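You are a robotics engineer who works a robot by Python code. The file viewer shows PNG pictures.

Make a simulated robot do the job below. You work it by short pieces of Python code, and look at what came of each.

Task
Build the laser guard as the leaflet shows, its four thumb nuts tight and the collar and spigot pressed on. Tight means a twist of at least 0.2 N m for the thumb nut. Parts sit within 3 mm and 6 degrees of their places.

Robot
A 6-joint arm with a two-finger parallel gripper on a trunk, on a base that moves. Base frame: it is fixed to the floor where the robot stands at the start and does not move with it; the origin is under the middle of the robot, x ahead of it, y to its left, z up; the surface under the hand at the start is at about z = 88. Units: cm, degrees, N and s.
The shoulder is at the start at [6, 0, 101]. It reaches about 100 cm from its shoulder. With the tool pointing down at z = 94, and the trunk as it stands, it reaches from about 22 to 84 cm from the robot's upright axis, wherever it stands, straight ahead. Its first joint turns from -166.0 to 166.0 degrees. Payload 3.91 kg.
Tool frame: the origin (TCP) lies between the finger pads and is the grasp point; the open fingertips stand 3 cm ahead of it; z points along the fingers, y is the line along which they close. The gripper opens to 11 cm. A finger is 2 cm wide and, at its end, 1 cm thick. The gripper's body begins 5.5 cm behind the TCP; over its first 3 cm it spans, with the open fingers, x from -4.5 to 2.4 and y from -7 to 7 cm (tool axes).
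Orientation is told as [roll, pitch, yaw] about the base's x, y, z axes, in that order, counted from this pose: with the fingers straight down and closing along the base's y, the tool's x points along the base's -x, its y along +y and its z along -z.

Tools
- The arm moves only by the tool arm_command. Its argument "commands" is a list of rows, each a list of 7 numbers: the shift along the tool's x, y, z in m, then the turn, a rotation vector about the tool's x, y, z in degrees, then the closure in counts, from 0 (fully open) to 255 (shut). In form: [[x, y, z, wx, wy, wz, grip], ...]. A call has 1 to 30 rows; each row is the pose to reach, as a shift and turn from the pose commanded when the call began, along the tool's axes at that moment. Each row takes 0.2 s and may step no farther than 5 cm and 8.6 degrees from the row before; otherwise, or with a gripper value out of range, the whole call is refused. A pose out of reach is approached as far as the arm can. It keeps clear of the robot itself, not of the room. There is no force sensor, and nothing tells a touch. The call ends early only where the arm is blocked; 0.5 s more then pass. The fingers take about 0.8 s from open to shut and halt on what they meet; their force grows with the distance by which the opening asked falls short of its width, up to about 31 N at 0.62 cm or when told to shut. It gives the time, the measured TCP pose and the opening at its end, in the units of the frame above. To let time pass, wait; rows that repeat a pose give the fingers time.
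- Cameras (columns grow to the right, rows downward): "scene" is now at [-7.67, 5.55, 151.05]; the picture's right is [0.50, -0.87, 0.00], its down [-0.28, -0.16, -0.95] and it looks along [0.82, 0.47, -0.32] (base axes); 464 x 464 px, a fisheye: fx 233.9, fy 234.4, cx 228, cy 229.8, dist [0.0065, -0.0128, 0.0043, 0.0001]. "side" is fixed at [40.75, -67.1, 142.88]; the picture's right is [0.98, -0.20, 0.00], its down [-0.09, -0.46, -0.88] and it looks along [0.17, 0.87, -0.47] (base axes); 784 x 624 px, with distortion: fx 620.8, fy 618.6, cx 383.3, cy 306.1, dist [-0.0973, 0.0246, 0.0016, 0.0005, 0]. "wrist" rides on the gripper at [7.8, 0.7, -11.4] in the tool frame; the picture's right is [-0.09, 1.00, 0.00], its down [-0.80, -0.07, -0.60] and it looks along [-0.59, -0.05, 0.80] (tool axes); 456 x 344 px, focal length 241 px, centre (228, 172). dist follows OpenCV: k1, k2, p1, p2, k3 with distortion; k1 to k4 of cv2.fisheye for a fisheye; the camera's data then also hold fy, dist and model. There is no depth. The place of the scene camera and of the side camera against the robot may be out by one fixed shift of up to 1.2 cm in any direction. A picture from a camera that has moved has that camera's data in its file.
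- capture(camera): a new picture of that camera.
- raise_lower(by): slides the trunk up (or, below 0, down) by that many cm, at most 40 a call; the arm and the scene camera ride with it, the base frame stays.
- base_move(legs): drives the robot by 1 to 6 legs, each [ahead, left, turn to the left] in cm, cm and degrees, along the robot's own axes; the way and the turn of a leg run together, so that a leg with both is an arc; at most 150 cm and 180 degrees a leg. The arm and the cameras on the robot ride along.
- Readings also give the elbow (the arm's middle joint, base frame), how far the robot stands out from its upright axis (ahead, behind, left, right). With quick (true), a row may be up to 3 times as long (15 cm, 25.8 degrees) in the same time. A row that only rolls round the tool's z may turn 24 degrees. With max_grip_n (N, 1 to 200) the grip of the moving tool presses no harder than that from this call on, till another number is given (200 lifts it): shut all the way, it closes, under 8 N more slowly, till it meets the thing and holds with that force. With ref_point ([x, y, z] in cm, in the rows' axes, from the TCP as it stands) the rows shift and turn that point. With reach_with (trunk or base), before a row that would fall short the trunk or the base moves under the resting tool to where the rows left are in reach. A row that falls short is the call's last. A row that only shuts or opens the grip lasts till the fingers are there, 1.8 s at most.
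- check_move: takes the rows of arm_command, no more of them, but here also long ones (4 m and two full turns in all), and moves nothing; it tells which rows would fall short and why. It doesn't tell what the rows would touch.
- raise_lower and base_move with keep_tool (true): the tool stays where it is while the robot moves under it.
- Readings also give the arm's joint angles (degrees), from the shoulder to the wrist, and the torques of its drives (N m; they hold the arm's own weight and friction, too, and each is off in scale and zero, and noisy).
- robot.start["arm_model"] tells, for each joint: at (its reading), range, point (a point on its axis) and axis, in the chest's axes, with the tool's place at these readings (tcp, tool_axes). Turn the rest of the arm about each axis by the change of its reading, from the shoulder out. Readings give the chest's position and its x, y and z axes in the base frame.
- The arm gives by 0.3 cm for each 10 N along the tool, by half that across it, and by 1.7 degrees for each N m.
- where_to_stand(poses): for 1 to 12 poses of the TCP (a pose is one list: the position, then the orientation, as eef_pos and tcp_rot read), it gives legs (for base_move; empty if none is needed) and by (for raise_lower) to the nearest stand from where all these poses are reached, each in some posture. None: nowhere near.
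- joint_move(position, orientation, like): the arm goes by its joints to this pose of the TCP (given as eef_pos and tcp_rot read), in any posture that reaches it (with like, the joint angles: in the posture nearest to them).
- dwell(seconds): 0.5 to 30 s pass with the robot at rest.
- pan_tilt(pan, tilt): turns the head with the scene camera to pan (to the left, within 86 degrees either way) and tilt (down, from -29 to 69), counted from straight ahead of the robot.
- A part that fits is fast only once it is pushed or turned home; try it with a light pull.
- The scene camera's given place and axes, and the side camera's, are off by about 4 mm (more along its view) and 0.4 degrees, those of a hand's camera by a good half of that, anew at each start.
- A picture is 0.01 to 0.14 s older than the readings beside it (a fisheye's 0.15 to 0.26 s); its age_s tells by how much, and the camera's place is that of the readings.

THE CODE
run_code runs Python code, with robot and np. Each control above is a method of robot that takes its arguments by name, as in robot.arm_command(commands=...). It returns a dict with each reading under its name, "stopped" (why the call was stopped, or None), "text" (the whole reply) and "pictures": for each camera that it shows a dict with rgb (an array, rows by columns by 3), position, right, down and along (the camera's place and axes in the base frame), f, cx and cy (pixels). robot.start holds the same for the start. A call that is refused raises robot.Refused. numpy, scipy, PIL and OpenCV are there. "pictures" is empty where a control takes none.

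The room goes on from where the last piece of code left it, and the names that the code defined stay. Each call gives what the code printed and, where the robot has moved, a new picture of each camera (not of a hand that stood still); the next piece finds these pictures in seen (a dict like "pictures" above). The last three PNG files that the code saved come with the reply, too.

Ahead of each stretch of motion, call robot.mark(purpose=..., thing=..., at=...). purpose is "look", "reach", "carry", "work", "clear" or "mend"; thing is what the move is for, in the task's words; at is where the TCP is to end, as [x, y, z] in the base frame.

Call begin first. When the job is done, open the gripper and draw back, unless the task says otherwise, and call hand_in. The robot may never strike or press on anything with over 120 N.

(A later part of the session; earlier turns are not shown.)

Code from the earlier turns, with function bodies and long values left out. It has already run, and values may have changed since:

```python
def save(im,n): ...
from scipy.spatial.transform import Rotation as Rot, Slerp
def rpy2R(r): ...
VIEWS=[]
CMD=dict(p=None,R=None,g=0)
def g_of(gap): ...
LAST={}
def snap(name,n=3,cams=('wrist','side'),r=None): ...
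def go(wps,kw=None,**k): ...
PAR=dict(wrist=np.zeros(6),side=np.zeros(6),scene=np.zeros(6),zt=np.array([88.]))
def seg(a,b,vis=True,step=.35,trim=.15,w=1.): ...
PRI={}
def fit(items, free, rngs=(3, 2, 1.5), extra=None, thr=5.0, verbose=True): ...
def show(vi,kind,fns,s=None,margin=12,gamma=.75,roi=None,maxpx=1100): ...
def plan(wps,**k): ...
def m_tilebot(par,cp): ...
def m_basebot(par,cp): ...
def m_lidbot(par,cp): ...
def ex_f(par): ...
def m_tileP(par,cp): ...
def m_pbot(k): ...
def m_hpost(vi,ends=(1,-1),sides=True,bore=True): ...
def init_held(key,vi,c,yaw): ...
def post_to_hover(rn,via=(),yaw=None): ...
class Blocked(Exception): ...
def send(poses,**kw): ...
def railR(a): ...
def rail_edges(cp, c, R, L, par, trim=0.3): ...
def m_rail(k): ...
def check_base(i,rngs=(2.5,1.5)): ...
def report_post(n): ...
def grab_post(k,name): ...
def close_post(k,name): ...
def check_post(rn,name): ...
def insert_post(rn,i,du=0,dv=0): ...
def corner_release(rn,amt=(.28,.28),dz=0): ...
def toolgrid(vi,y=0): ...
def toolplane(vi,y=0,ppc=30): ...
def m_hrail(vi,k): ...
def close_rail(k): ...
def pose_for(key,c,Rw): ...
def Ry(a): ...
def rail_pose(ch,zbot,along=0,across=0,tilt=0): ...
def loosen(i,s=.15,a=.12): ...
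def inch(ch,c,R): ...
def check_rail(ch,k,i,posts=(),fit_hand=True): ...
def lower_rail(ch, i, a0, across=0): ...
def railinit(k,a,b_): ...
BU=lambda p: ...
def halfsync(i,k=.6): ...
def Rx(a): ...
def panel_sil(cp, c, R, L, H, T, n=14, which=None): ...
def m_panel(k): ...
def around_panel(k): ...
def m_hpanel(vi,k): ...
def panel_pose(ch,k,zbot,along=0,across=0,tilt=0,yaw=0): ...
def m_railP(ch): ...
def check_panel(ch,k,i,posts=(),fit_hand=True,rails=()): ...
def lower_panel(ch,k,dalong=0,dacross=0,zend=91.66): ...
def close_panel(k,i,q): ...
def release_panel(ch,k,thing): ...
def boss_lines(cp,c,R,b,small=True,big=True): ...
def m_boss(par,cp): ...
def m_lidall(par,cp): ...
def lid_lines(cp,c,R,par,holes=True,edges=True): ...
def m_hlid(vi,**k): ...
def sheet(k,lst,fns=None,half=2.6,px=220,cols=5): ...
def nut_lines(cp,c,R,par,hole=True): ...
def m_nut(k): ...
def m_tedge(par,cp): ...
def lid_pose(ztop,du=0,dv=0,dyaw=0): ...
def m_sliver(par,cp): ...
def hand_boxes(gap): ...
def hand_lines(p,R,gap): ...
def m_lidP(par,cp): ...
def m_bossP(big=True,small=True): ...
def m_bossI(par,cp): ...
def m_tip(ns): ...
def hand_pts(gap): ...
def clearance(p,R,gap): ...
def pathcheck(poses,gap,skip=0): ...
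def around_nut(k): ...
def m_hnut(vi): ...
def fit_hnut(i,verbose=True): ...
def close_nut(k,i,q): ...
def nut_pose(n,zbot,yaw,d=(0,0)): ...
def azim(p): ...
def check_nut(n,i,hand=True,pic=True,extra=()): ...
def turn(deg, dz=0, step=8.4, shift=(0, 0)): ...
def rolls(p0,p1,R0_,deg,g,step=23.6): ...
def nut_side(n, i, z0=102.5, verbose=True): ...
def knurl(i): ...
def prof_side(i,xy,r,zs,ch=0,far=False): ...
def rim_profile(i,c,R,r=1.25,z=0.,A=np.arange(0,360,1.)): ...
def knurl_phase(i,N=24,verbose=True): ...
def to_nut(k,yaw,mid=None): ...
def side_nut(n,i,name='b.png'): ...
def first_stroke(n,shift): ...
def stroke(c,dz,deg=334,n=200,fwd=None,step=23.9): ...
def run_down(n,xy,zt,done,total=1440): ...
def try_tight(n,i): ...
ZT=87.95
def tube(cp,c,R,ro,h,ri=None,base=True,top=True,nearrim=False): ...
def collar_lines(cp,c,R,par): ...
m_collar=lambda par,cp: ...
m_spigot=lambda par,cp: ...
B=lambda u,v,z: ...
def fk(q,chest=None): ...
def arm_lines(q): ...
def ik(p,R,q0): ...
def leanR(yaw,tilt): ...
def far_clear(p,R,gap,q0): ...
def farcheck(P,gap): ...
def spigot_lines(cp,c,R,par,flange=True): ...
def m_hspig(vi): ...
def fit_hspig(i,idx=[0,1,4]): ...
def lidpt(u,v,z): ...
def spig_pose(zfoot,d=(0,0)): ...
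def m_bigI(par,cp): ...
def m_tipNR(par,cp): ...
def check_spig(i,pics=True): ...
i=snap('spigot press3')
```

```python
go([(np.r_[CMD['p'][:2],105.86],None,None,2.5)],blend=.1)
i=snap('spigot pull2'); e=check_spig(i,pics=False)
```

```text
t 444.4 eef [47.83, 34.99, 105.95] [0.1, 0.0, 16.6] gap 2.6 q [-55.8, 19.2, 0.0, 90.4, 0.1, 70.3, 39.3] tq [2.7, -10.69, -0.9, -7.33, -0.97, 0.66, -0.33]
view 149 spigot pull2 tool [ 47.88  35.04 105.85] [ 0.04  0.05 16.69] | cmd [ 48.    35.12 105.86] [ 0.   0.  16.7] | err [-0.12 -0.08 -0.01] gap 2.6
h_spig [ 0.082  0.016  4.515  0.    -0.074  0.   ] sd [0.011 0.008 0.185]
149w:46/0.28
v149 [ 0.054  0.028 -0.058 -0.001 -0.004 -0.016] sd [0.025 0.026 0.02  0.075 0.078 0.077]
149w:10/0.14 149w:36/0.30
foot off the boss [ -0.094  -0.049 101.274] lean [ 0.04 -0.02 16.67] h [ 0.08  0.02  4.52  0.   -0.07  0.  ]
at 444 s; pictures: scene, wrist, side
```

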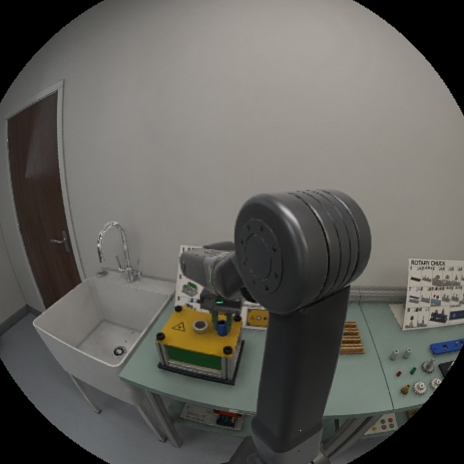

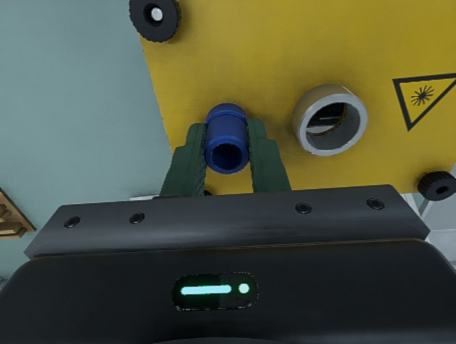

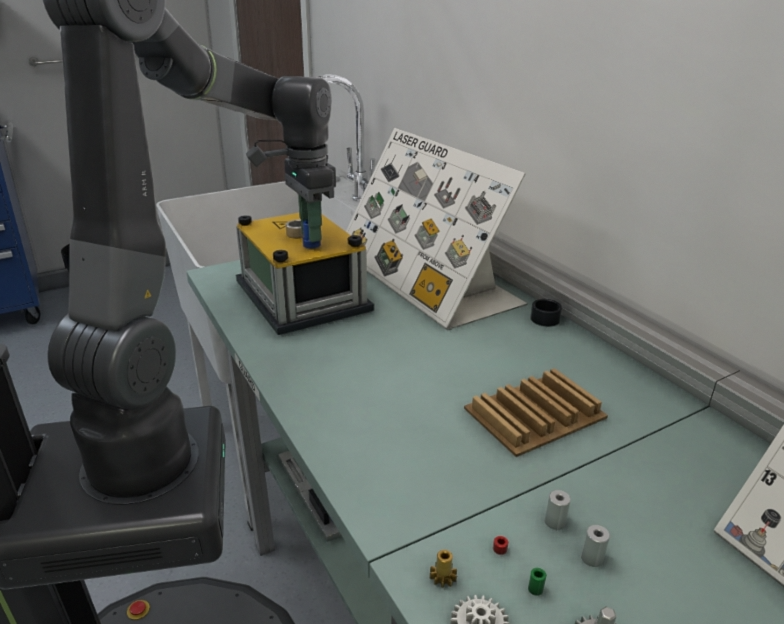

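```python
go([(np.r_[CMD['p'][:2],105.62],None,None,.5)],blend=.1)
i=snap('spigot push light',n=6); e=check_spig(i,pics=False)
def vprof(v,x0,x1,y0,y1,w=(.3,.59,.11)):
    img=VIEWS[v]['pics']['side']['rgb'].astype(float)@np.array(w); return img[y0:y1,x0:x1].mean(1).round(0)
print('rows',np.arange(240,254))
for v in (140,143,144,145,146,147,148,149,i): print(v,vprof(v,310,314,240,254))
```

```text
t 445.1 eef [48.0, 35.12, 105.64] [0.0, 0.1, 16.6] gap 2.6 q [-55.8, 19.5, 0.0, 90.4, 0.2, 70.1, 39.2] tq [2.62, -11.06, -0.8, -7.49, -1.01, 0.46, -0.35]
view 150 spigot push light tool [ 47.88  35.18 105.67] [-0.04  0.15 16.57] | cmd [ 48.    35.12 105.62] [ 0.   0.  16.7] | err [-0.12  0.06  0.05] gap 2.6
h_spig [ 0.082  0.016  4.515  0.    -0.097  0.   ] sd [0.011 0.008 0.189]
150w:46/0.23
v150 [ 0.108 -0.033 -0.082 -0.023 -0.004 -0.012] sd [0.025 0.026 0.019 0.075 0.078 0.076]
150w:9/0.12 150w:36/0.28
foot off the boss [ -0.044   0.019 101.078] lean [-0.06  0.05 16.56] h [ 0.08  0.02  4.52  0.   -0.1   0.  ]
rows [240 241 242 243 244 245 246 247 248 249 250 251 252 253]
140 [ 39.  56. 114. 124.  86.  77.  76.  70.  76. 109. 127. 130. 132. 134.]
143 [ 37.  27.  34.  59.  71.  73.  72.  66.  71.  99. 117. 120. 124. 128.]
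144 [ 34.  36.  35.  36.  51.  58.  59.  59.  68. 100. 116. 119. 122. 123.]
145 [ 58.  56.  51.  33.  24.  25.  28.  29.  30.  60. 104. 115. 119. 119.]
146 [ 57.  54.  50.  32.  23.  25.  28.  28.  29.  60. 104. 115. 118. 119.]
147 [ 53.  39.  26.  25.  27.  28.  28.  33.  53.  78.  99. 108. 116. 120.]
148 [ 59.  57.  52.  33.  23.  24.  27.  27.  26.  57. 105. 115. 117. 119.]
149 [ 56.  46.  30.  24.  26.  28.  28.  28.  37.  62.  90. 103. 114. 117.]
150 [ 58.  55.  44.  28.  24.  26.  29.  28.  30.  57.  90. 103. 115. 118.]
at 445 s; pictures: scene, wrist, side
```

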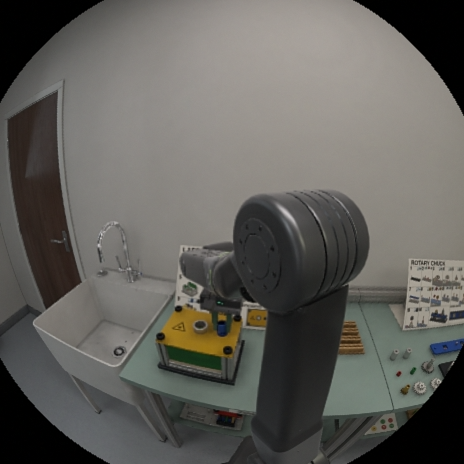

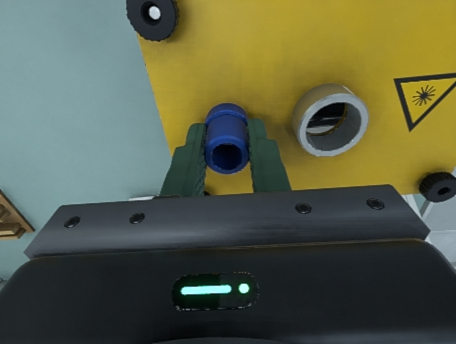

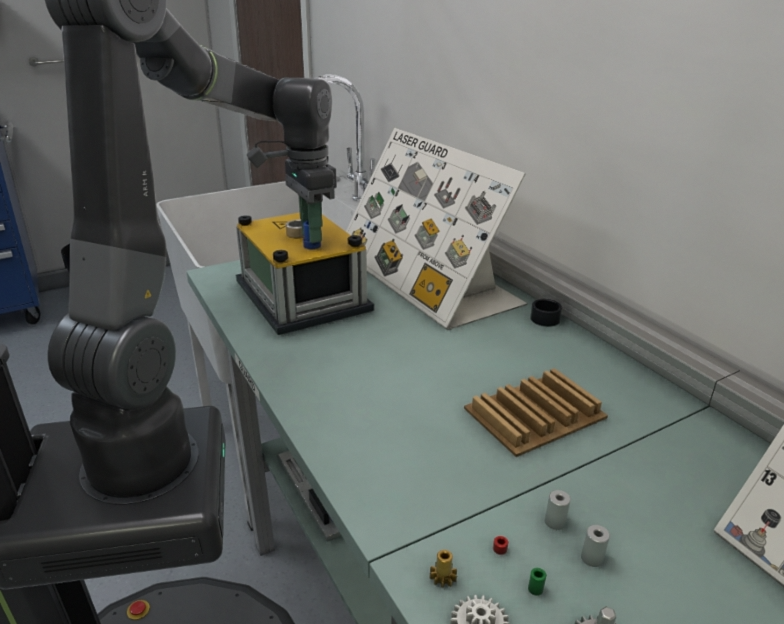

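```python
robot.mark(purpose='mend',thing='spigot',at=[48,35.1,106.9])
for z in (106.35,106.95):
    try: go([(np.r_[CMD['p'][:2],z],None,None,1.2)],blend=.1)
    except Blocked as ex: print('blocked'); break
    i=snap('spigot pull %.2f'%z,n=4); e=check_spig(i,pics=(z>106.5))
    if LAST['r']['joint torques'][3]<-9.8: break
```

```text
t 446.1 eef [47.94, 35.06, 106.41] [0.1, 0.0, 16.6] gap 2.6 q [-55.8, 18.9, 0.0, 89.8, 0.1, 71.2, 39.2] tq [1.75, -10.83, -0.73, -6.88, -1.06, 0.66, -0.28]
view 151 spigot pull 106.35 tool [ 47.92  35.09 106.41] [ 0.19  0.03 16.64] | cmd [ 48.    35.12 106.35] [ 0.   0.  16.7] | err [-0.08 -0.02  0.06] gap 2.6
h_spig [0.095 0.022 4.515 0.    0.084 0.   ] sd [0.011 0.008 0.188]
151w:46/0.30
v151 [ 0.087 -0.016 -0.018 -0.028 -0.004  0.002] sd [0.026 0.023 0.021 0.067 0.078 0.077]
151w:9/0.13 151w:36/0.18
foot off the boss [ -0.038  -0.03  101.875] lean [ 0.17  0.11 16.65] h [0.09 0.02 4.52 0.   0.08 0.  ]
t 447.0 eef [48.02, 35.07, 107.05] [0.1, 0.1, 16.6] gap 2.6 q [-55.7, 18.6, 0.0, 89.0, 0.1, 72.2, 39.2] tq [2.42, -10.38, -0.6, -7.06, -1.07, 0.65, -0.34]
view 152 spigot pull 106.95 tool [ 48.04  35.06 107.06] [ 0.06  0.09 16.65] | cmd [ 48.    35.12 106.95] [ 0.   0.  16.7] | err [ 0.05 -0.05  0.11] gap 2.6
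h_spig [0.108 0.022 4.515 0.    0.231 0.   ] sd [0.013 0.008 0.203]
152w:46/0.44
v152 [-0.015  0.058 -0.047  0.     0.    -0.009] sd [0.026 0.022 0.02  0.061 0.078 0.076]
152w:11/0.07 152w:36/0.20
foot off the boss [ -0.03    0.005 102.5  ] lean [ 0.06  0.32 16.64] h [0.11 0.02 4.52 0.   0.23 0.  ]
at 447 s; pictures: scene, wrist, side, a.png, b.png, c.png
```

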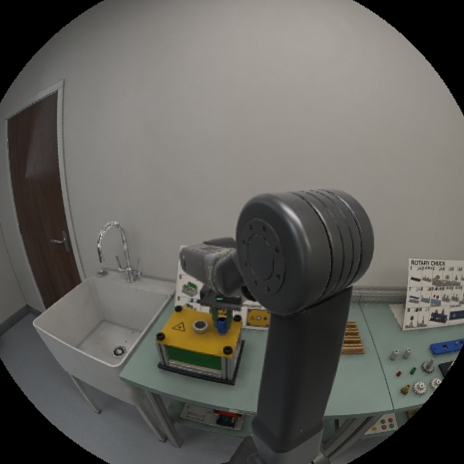

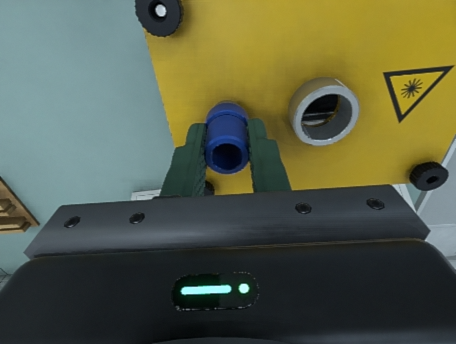

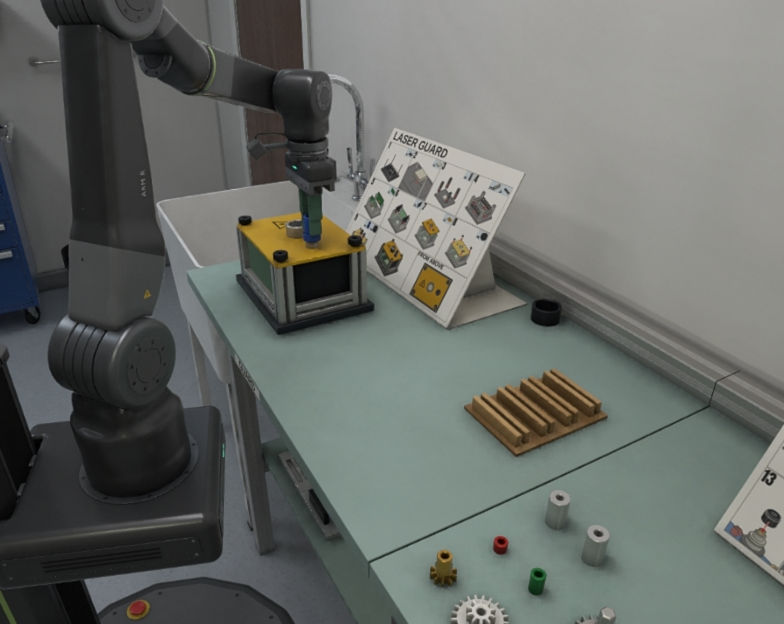

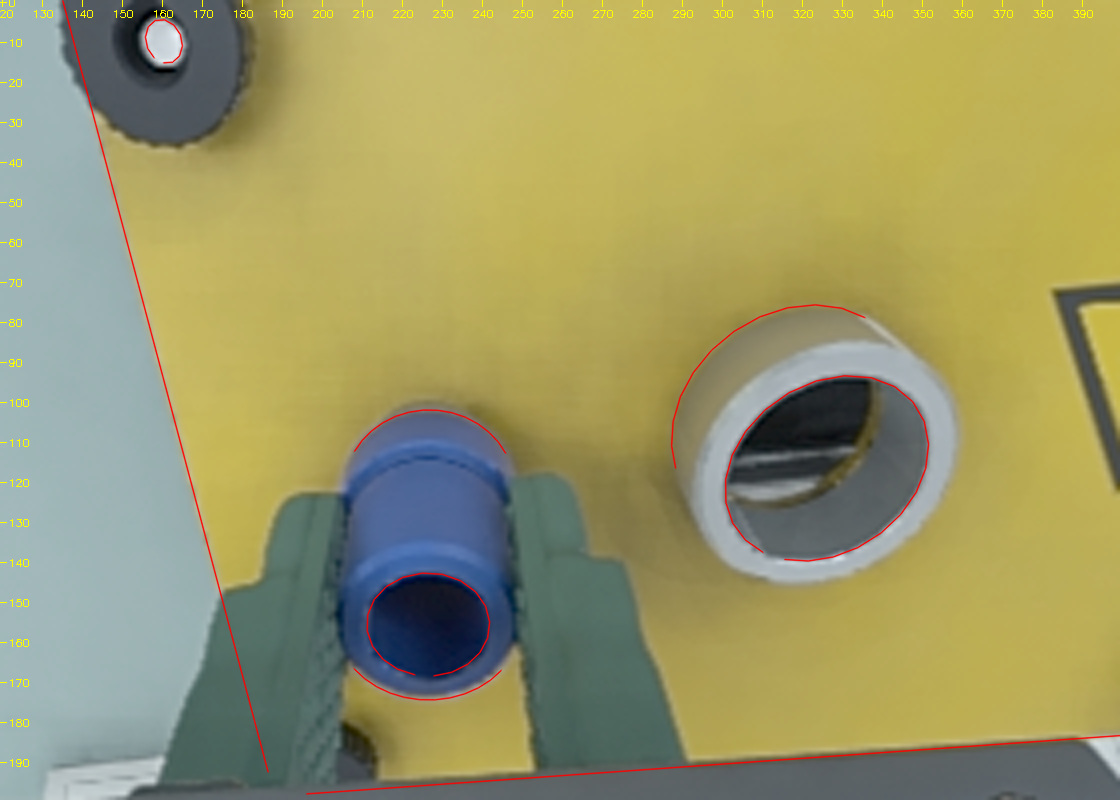

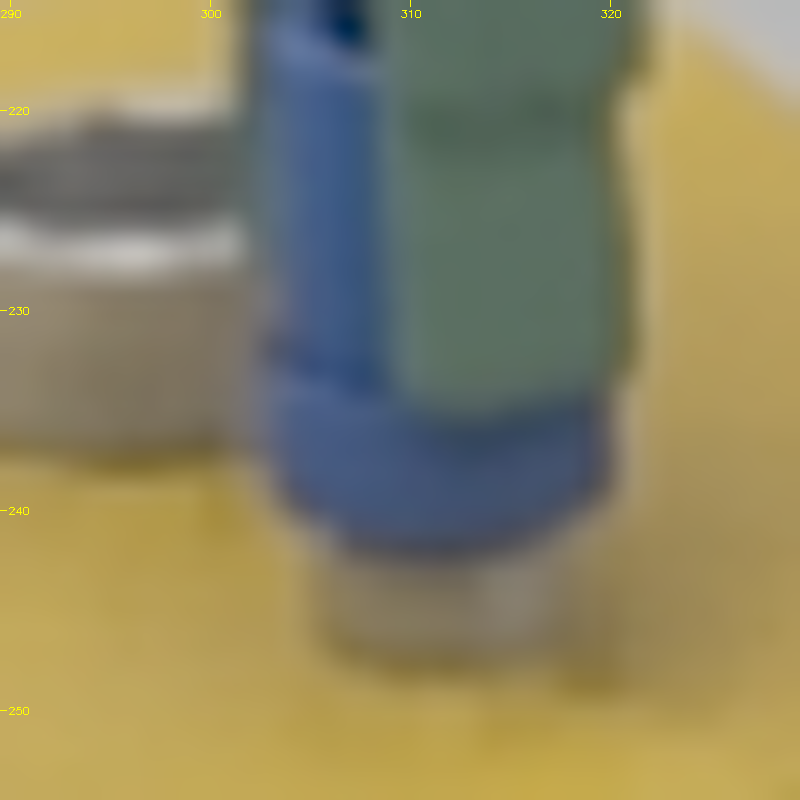

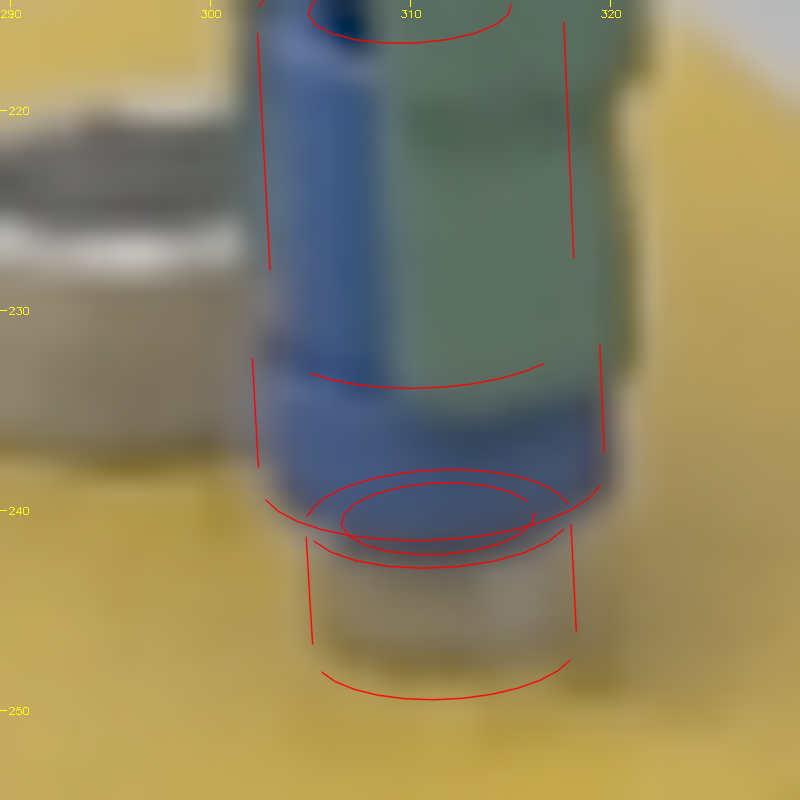

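```python
for z in (106.6,106.3):
    go([(np.r_[CMD['p'][:2],z],None,None,.8)],blend=.1)
    i=snap('spigot in %.2f'%z,n=3); e=check_spig(i,pics=False)
```

```text
t 448.1 eef [48.05, 35.18, 106.7] [0.1, 0.1, 16.6] gap 2.6 q [-55.7, 18.9, 0.0, 89.4, 0.1, 71.6, 39.2] tq [1.79, -10.78, -0.68, -6.8, -1.12, 0.55, -0.32]
view 153 spigot in 106.60 tool [ 47.89  35.14 106.68] [ 0.05  0.03 16.62] | cmd [ 48.    35.12 106.6 ] [ 0.   0.  16.7] | err [-0.11  0.02  0.08] gap 2.6
h_spig [0.109 0.022 4.515 0.    0.268 0.   ] sd [0.011 0.008 0.184]
153w:46/0.26
v153 [ 0.144 -0.008 -0.094  0.002 -0.008 -0.009] sd [0.026 0.023 0.021 0.066 0.078 0.077]
153w:9/0.13 153w:36/0.20
foot off the boss [ -0.021   0.018 102.071] lean [ 0.05  0.29 16.61] h [0.11 0.02 4.52 0.   0.27 0.  ]
t 448.7 eef [47.82, 34.99, 106.35] [-0.1, 0.2, 16.6] gap 2.6 q [-55.8, 19.2, 0.0, 89.7, 0.1, 71.3, 39.3] tq [2.67, -10.56, -0.75, -7.89, -1.02, 0.26, -0.37]
view 154 spigot in 106.30 tool [ 48.08  35.12 106.41] [-0.05  0.22 16.54] | cmd [ 48.    35.12 106.3 ] [ 0.   0.  16.7] | err [0.08 0.   0.11] gap 2.6
h_spig [0.089 0.021 4.515 0.    0.027 0.   ] sd [0.011 0.008 0.184]
154w:46/0.24
v154 [-0.094  0.022 -0.116  0.02   0.021  0.012] sd [0.025 0.024 0.02  0.068 0.078 0.077]
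154w:9/0.10 154w:36/0.26
foot off the boss [ -0.07    0.028 101.772] lean [-0.03  0.26 16.55] h [0.09 0.02 4.52 0.   0.03 0.  ]
at 449 s; pictures: scene, wrist, side
```

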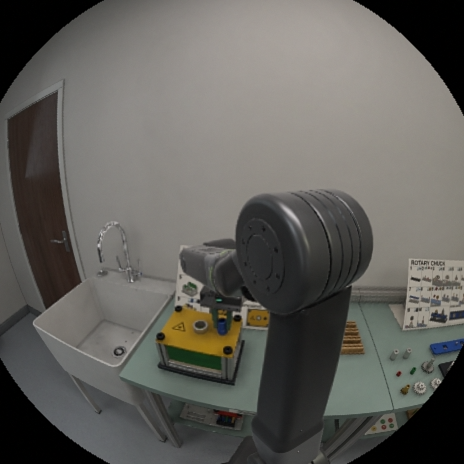

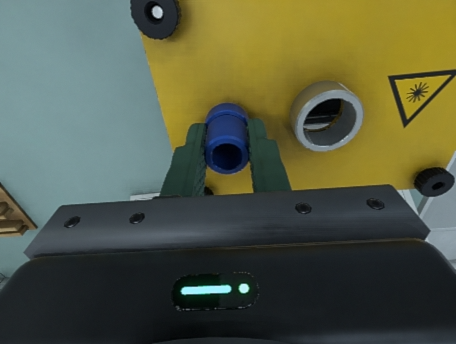

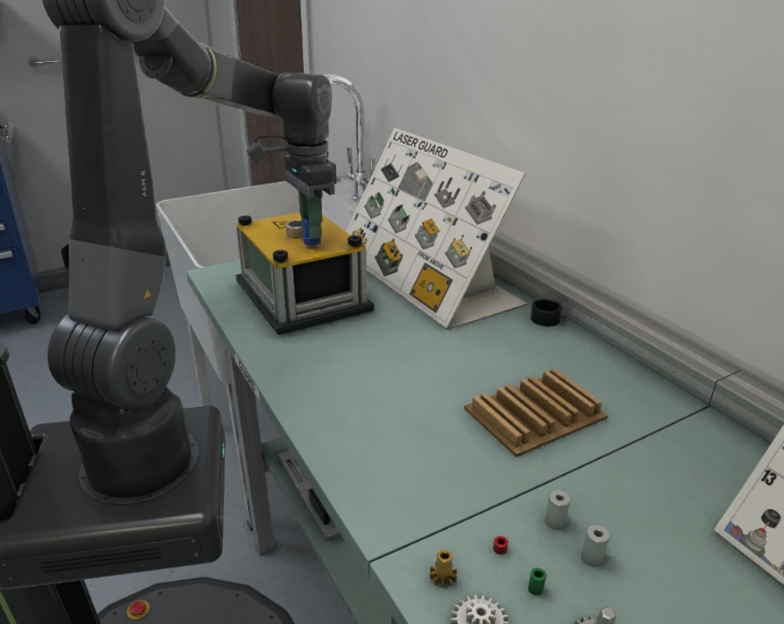

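```python
robot.mark(purpose='work',thing='spigot',at=[48,35.1,105.5])
try: go([(np.r_[47.97,35.11,105.6],None,None,1.5),(np.r_[47.97,35.11,103.75],None,None,1.8)],blend=.1)
except Blocked as ex: print(LAST['r']['text'][:700])
i=snap('spigot press4',n=6); e=check_spig(i)
for v in (148,i): print(v,vprof(v,310,314,240,254), vprof(v,303,306,218,230))
```

```text
STOPPED stopped in row 8: the arm was blocked; the commanded pose is now the measured one [47.94, 34.97, 105.56] [0.0, -0.5, 16.5] 2.6 [1.25, -10.65, -0.6, -8.65, -1.31, 0.04, -0.28]
time: 451.2
eef_pos: [47.94, 34.97, 105.56]
tcp_rot: [0.0, -0.5, 16.5]
finger_gap: 2.6
joint angles: [-55.9, 19.6, 0.0, 90.7, -0.2, 69.5, 39.6]
joint torques: [1.25, -10.65, -0.6, -8.65, -1.31, 0.04, -0.28]
elbow: [24.52, 12.18, 143.12]
joints allow a turn about the tool's z of: [130.0, -210.0]
trunk travel left (down, up): [-42.5, 11.5]
robot x, y, heading: [13.1, 4.08, 0.2]
stands out: [39.7, 28.0, 40.0, 28.0]
chest position: [13.29, 4.1, 100.98]
chest axes: [[1.0, 0.0015, 0.0004], [-0.0015, 1.0, -0.0003], [-0.0004, 0.0003, 1.0]]
head pan, tilt: [29.7, 18.7]
stopped in row 8: the arm was blocked; the commanded pose is now the measured one
view 155 spigot press4 tool [ 47.95  35.06 105.44] [-0.01 -0.29 16.47] | cmd [ 47.94  34.97 105.56] [ 0.  -0.5 16.5] | err [ 0.01  0.09 -0.12] gap 2.6
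h_spig [0.065 0.007 4.515 0.    0.657 0.   ] sd [0.011 0.008 0.185]
155w:46/0.26
v155 [ 0.007  0.035  0.004 -0.008  0.004  0.012] sd [0.025 0.026 0.019 0.075 0.078 0.077]
155w:9/0.07 155w:36/0.28
foot off the boss [ -0.024  -0.022 100.932] lean [-0.02  0.37 16.48] h [0.07 0.01 4.52 0.   0.66 0.  ]
148 [ 59.  57.  52.  33.  23.  24.  27.  27.  26.  57. 105. 115. 117. 119.] [32. 30. 29. 30. 38. 48. 58. 64. 57. 52. 53. 53.]
155 [ 59.  58.  55.  43.  27.  24.  27.  27.  29.  60. 104. 115. 118. 118.] [35. 34. 32. 34. 40. 53. 62. 69. 56. 53. 53. 53.]
at 451 s; pictures: scene, wrist, side, a.png, b.png, c.png
```

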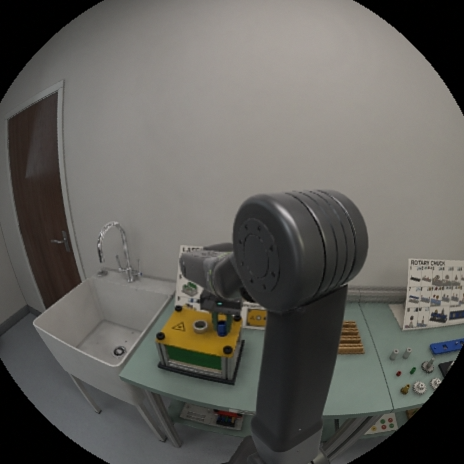

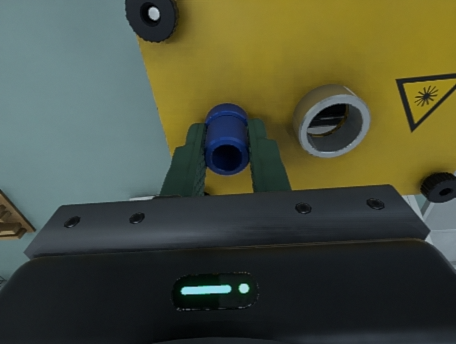

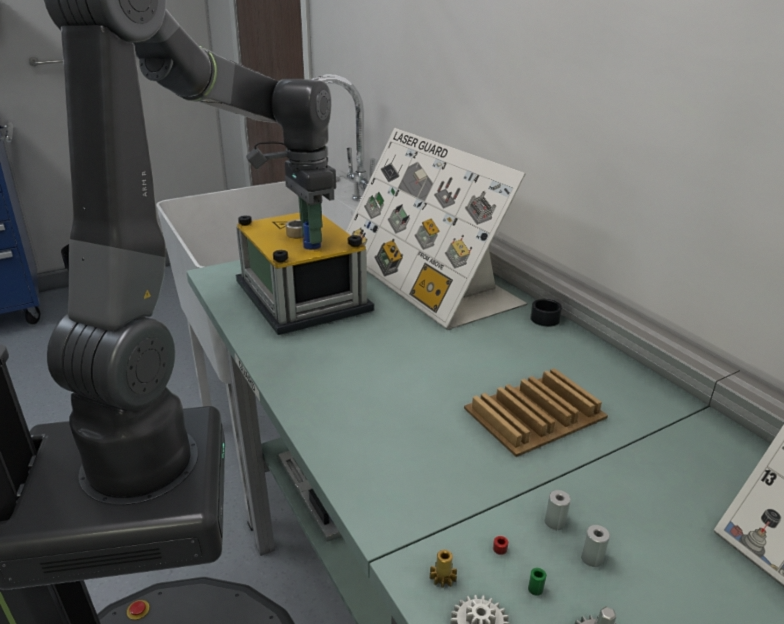

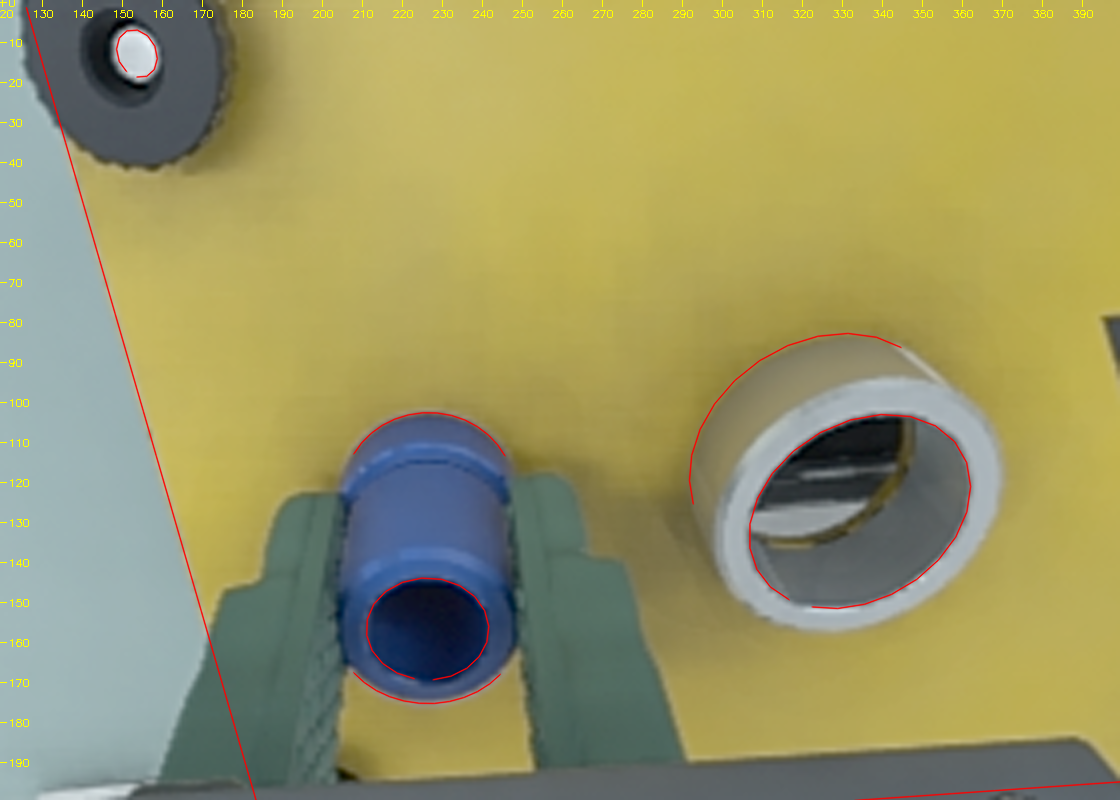

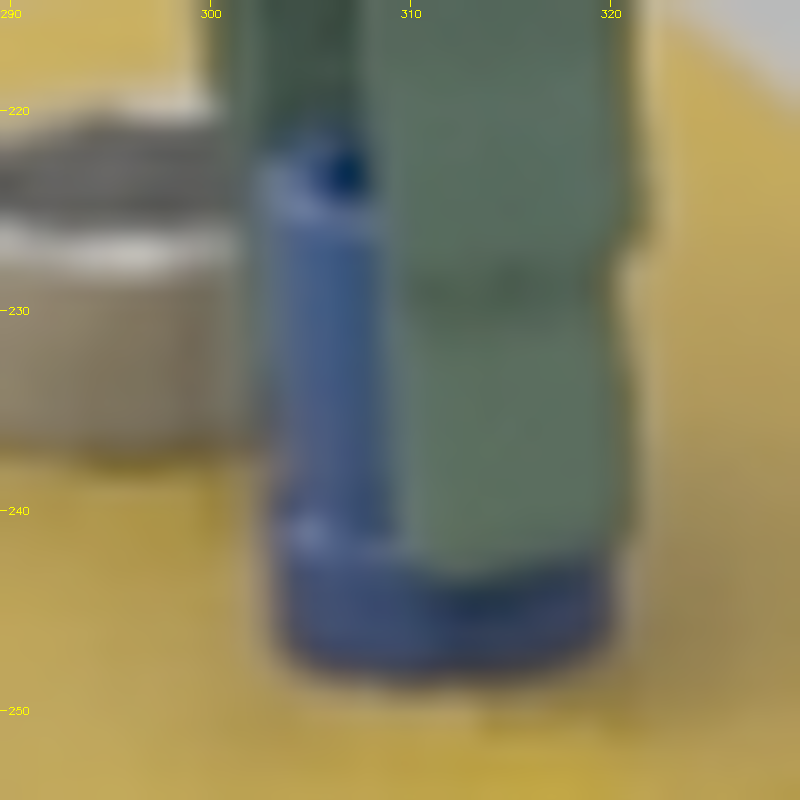

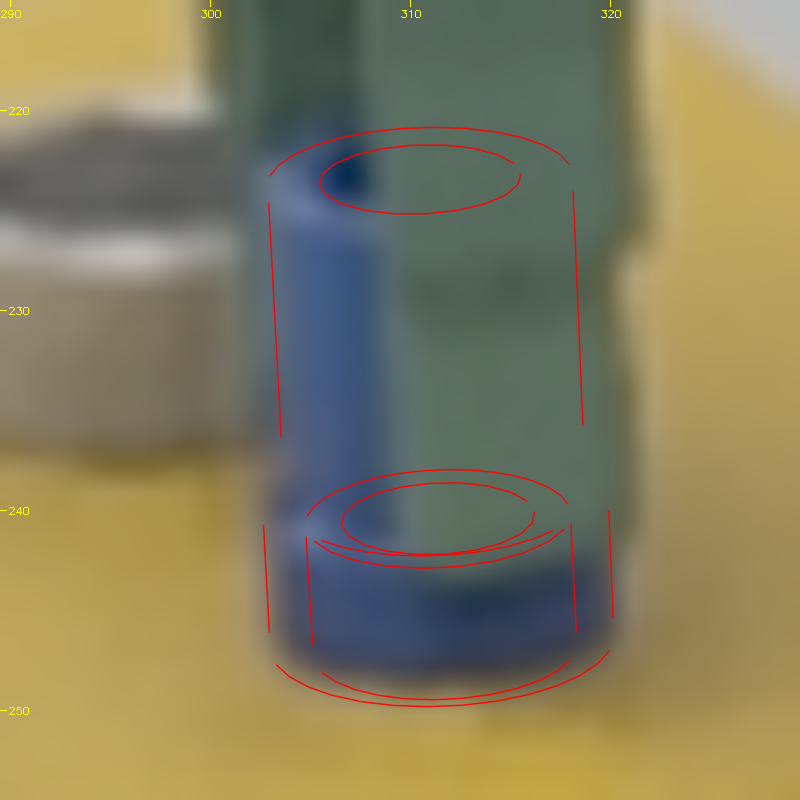

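```python
PAR['h_spig'][2]=4.40; PRI['h_spig'][0][2]=4.40
z0=CMD['p'][2]
for dz in (.1,.2):
    go([(np.r_[CMD['p'][:2],z0+dz],None,None,.3)],blend=.1)
    i=snap('spigot pull +%.1f'%dz,n=6); print(vprof(i,310,314,240,254), vprof(i,303,306,218,230))
    if vprof(i,310,314,248,249)[0]>33: break
```

```text
t 451.5 eef [47.94, 34.96, 105.56] [0.0, -0.5, 16.5] gap 2.6 q [-55.9, 19.4, 0.0, 90.9, -0.2, 69.4, 39.6] tq [1.54, -11.93, -0.63, -7.04, -1.29, 0.71, -0.28]
view 156 spigot pull +0.1 tool [ 47.95  35.05 105.44] [ 0.03 -0.36 16.47] | cmd [ 47.94  34.97 105.66] [ 0.  -0.5 16.5] | err [ 0.01  0.08 -0.22] gap 2.6
[ 59.  58.  55.  44.  27.  24.  27.  28.  29.  59. 103. 116. 119. 119.] [35. 33. 32. 34. 41. 57. 63. 68. 56. 53. 53. 53.]
t 451.8 eef [47.94, 34.97, 105.56] [-0.1, -0.3, 16.4] gap 2.6 q [-56.0, 19.4, 0.0, 90.9, -0.2, 69.5, 39.7] tq [0.75, -13.04, -0.56, -10.1, -1.36, -0.07, -0.33]
view 157 spigot pull +0.2 tool [ 47.95  35.05 105.44] [-0.05 -0.27 16.44] | cmd [ 47.94  34.97 105.76] [ 0.  -0.5 16.5] | err [ 0.01  0.08 -0.32] gap 2.6
[ 59.  58.  55.  43.  26.  22.  25.  25.  26.  57. 104. 116. 119. 119.] [34. 33. 32. 32. 41. 59. 67. 72. 58. 53. 53. 54.]
at 452 s; pictures: scene, wrist, side
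```

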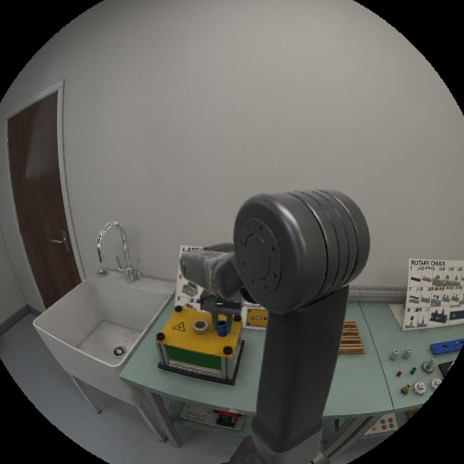

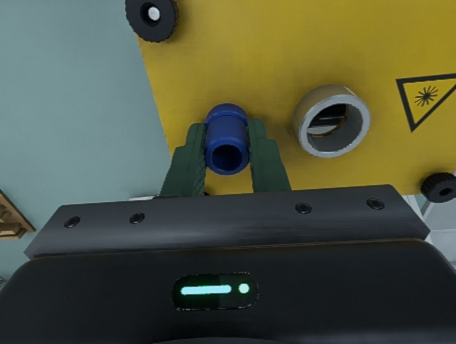

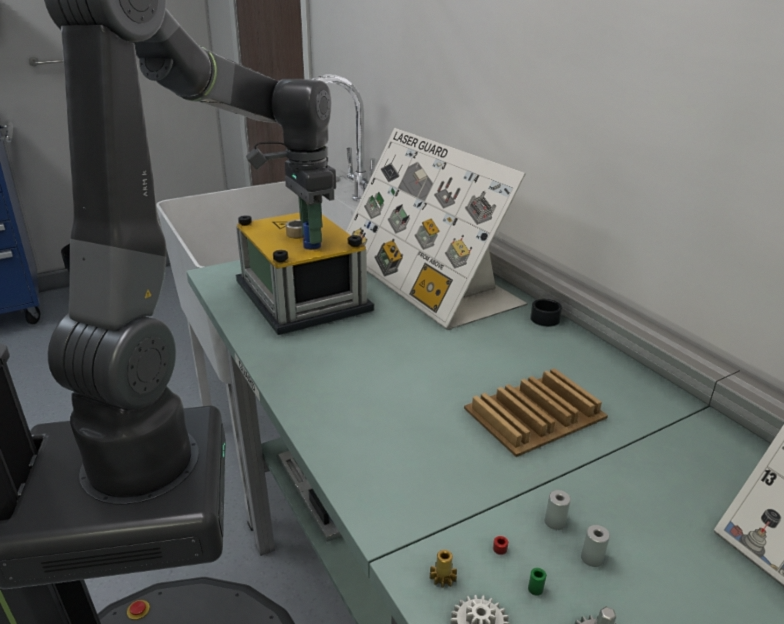

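```python
go([(CMD['p']+[.03,.07,.1],[0,-.25,16.5],None,.3)],blend=.1)
i=snap('spigot pull +0.3',n=6); print(vprof(i,310,314,240,254), vprof(i,303,306,218,230))
```

```text
t 452.2 eef [47.94, 34.97, 105.56] [0.0, -0.3, 16.4] gap 2.6 q [-56.0, 19.5, 0.0, 90.8, -0.2, 69.5, 39.7] tq [2.17, -14.08, -1.0, -12.46, -1.73, -0.33, -0.39]
view 158 spigot pull +0.3 tool [ 47.95  35.05 105.44] [-0.02 -0.28 16.45] | cmd [ 47.97  35.04 105.86] [ 0.   -0.25 16.5 ] | err [-0.02  0.01 -0.42] gap 2.6
[ 59.  58.  55.  43.  27.  24.  28.  28.  30.  60. 103. 115. 119. 119.] [36. 35. 32. 34. 41. 56. 63. 71. 57. 53. 53. 54.]
at 452 s; pictures: scene, wrist, side
```

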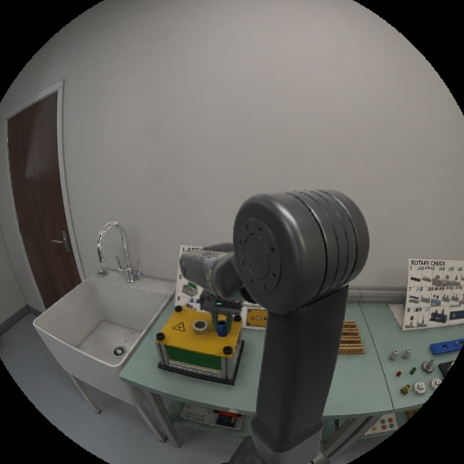

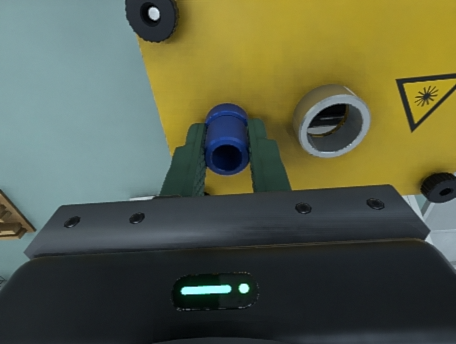

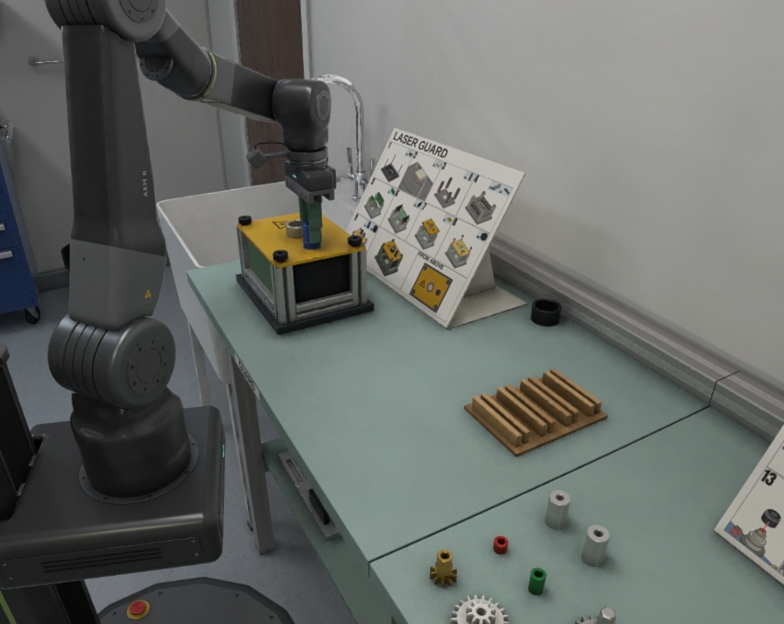

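```python
robot.mark(purpose='clear',thing='spigot',at=list((CMD['p']+[0,0,4]).round(1)))
send([(CMD['p']+[-.03,0,-.28],CMD['R'],255),(CMD['p']+[-.03,0,-.28],CMD['R'],g_of(4.))])
i=snap('spigot released',n=4); print(vprof(i,310,314,240,254))
EXTRA={'spigot':(0,-6.8,1.55,105.45)}
def collar_tcp(xy,zfoot,yaw,tilt):
    R=rpy2R([0,tilt,yaw]); return np.r_[xy,zfoot+1.95]-R[:,2]*2.2,R
print(np.abs(rpy2R([0,28,-120])-leanR(-120,28)).max())
for yaw in(-140,-132,-124):
    for tilt in(26,30,34):
        p,R=collar_tcp(PAR['collar'][:2],ZT,yaw,tilt)
        q,cl=far_clear(p,R,6.4,[-20,60,0,50,20,50,130]); print(yaw,tilt,q.round(0),{k:round(float(v),1) for k,v in cl.items()})
BB=lidpt(0,0,0)
for yaw in(-110,-95,-80,-65):
    p,R=collar_tcp(BB[:2],101,yaw,30); q,err=ik(p,R,[-60,20,0,90,20,60,130]); print(yaw,q.round(0),{k:round(float(v),1) for k,v in clearance(p,R,6.4).items()})
```

```text
t 452.9 eef [47.83, 35.18, 105.52] [-0.1, 0.0, 16.5] gap 3.97 q [-56.1, 19.6, 0.0, 90.7, -0.2, 69.6, 39.7] tq [2.06, -11.55, -0.74, -6.72, -1.09, 0.5, -0.23]
view 159 spigot released tool [ 47.79  35.13 105.5 ] [-0.16 -0.18 16.54] | cmd [ 47.94  35.04 105.58] [ 0.   -0.25 16.5 ] | err [-0.15  0.09 -0.08] gap 3.97
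[ 56.  55.  58.  52.  40.  28.  24.  24.  24.  52.  96. 107. 111. 113.]
1.1102230246251565e-16
-140 26 [-18.  55.   0.  57.  14.  45. 150.] {'ikerr': -0.0, 'fore_leaf': 1.3, 'wrist_leaf': 1.4, 'hand_leaf': 2.4, 'wall': 5.0, 'duct': 1.3, 'table': 0.8}
-140 30 [-17.  54.   0.  60.  18.  40. 146.] {'ikerr': -0.0, 'fore_leaf': 2.3, 'wrist_leaf': 2.4, 'hand_leaf': 2.4, 'wall': 6.0, 'duct': 1.3, 'table': 0.8}
-140 34 [-16.  53.   0.  62.  23.  35. 141.] {'ikerr': -0.0, 'fore_leaf': 3.2, 'wrist_leaf': 3.3, 'hand_leaf': 2.4, 'wall': 6.8, 'duct': 1.3, 'table': 0.7}
-132 26 [-16.  56.   0.  55.  18.  48. 139.] {'ikerr': -0.0, 'fore_leaf': 2.1, 'wrist_leaf': 2.2, 'hand_leaf': 2.9, 'wall': 4.8, 'duct': 0.9, 'table': 0.8}
-132 30 [-16.  55.   0.  57.  22.  44. 135.] {'ikerr': -0.0, 'fore_leaf': 3.2, 'wrist_leaf': 3.3, 'hand_leaf': 3.0, 'wall': 5.8, 'duct': 0.9, 'table': 0.8}
-132 34 [-15.  54.   0.  59.  28.  41. 130.] {'ikerr': -0.0, 'fore_leaf': 4.3, 'wrist_leaf': 4.4, 'hand_leaf': 3.2, 'wall': 6.3, 'duct': 0.9, 'table': 0.7}
-124 26 [-15.  57.   0.  52.  21.  53. 129.] {'ikerr': -0.0, 'fore_leaf': 2.9, 'wrist_leaf': 3.0, 'hand_leaf': 3.5, 'wall': 4.7, 'duct': 0.5, 'table': 0.8}
-124 30 [-14.  56.   0.  54.  26.  50. 125.] {'ikerr': -0.0, 'fore_leaf': 4.1, 'wrist_leaf': 4.2, 'hand_leaf': 3.9, 'wall': 5.6, 'duct': 0.5, 'table': 0.8}
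-124 34 [-13.  55.   0.  56.  31.  47. 120.] {'ikerr': -0.0, 'fore_leaf': 5.4, 'wrist_leaf': 5.5, 'hand_leaf': 4.2, 'wall': 5.9, 'duct': 0.5, 'table': 0.7}
-110 [-60.  14.   0. 103.   9.  34. 164.] {'guard': 0.8, 'plate': 12.0, 'boss': 0.9, 'rods': 5.6, 'spigot': 1.1}
-95 [-55.  15.   0.  98.  22.  42. 137.] {'guard': 0.8, 'plate': 12.0, 'boss': 0.9, 'rods': 5.8, 'spigot': 1.9}
-80 [-51.  18.   0.  94.  29.  51. 116.] {'guard': 0.8, 'plate': 12.0, 'boss': 0.9, 'rods': 5.8, 'spigot': 1.9}
-65 [-48.  21.   0.  89.  32.  61. 100.] {'guard': 0.8, 'plate': 12.0, 'boss': 1.0, 'rods': 5.7, 'spigot': 1.9}
at 453 s; pictures: scene, wrist, side
```

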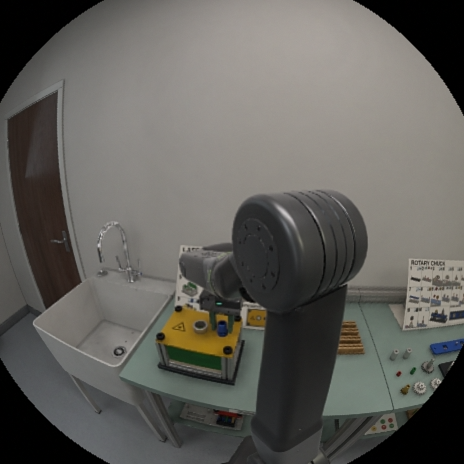

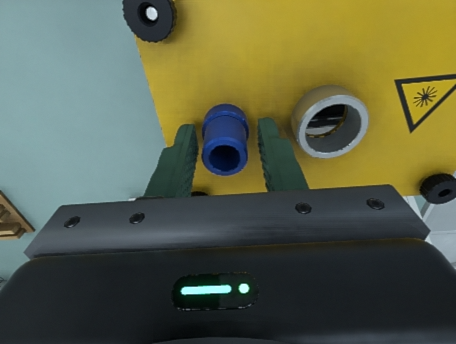

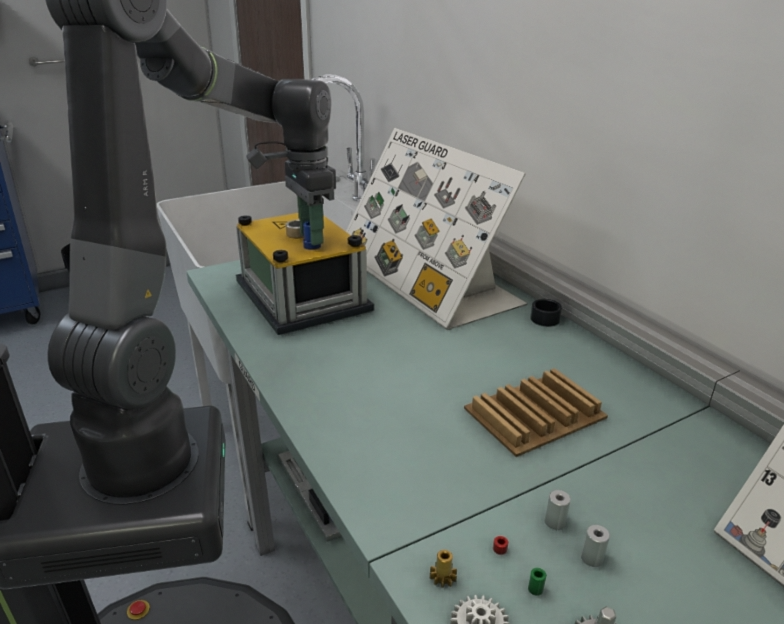

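```python
YC,TC=-135,32
tC,RC=collar_tcp(PAR['collar'][:2],ZT,YC,TC); p0=CMD['p'].copy(); zt_=RC[:,2]
pre=tC-zt_*3.4
W=[(p0+[0,0,4.8],[0,0,14],None,10),(B(66,-3,109),[0,14,-65],g_of(6.4)),(tC-zt_*9+B(0,-2,0),[0,TC,YC],None),(pre,[0,TC,YC],None,10)]
P=plan(W,blend=[1.5,8,3],w=40); pathcheck(P,6.4,skip=4); ok=farcheck(P,6.4)
print(max(np.degrees(Rot.from_matrix(a[1].T@b_[1]).magnitude()) for a,b_ in zip(P,P[1:])))
robot.mark(purpose='reach',thing='collar',at=list(tC.round(1)))
if ok>2.2:
    send(P); i=snap('collar pre'); VIEWS[i]['occ']=[]
    save(show(i,'wrist',[m_collar,lambda par,cp:[seg(B(96.1,-12,ZT),B(96.1,8,ZT)),seg(B(96.1,-12,92.45),B(96.1,8,92.45))]],roi=(100,0,360,200),s=4,gamma=.6),'a.png')
```

```text
26 rows; least clearance {'guard': (np.float64(5.92), 5), 'plate': (np.float64(16.95), 6), 'boss': (np.float64(5.16), 4), 'rods': (np.float64(4.58), 5), 'spigot': (np.float64(2.03), 4)}
{'ikerr': (-0.0, 21), 'fore_leaf': (5.9, 25), 'wrist_leaf': (6.0, 25), 'hand_leaf': (2.7, 25), 'wall': (8.0, 25), 'duct': (2.6, 25), 'table': (3.6, 25)}
joints [-56.  17.   0.  61.  -0.  42.  40.] [-11.  50.   0.  89.  25.  82. 136.]
7.793482150368413
t 459.2 eef [86.79, 21.61, 94.55] [-0.6, 31.7, -135.1] gap 6.4 q [-14.8, 50.0, 0.0, 61.7, 23.5, 42.7, 136.1] tq [1.89, -22.88, -0.88, -7.5, -0.75, 0.32, -0.26]
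view 160 collar pre tool [86.7  21.52 94.63] [  -0.53   31.63 -135.14] | cmd [86.8  21.45 94.65] [   0.   32. -135.] | err [-0.09  0.07 -0.01] gap 6.4
at 459 s; pictures: scene, wrist, side, a.png
```

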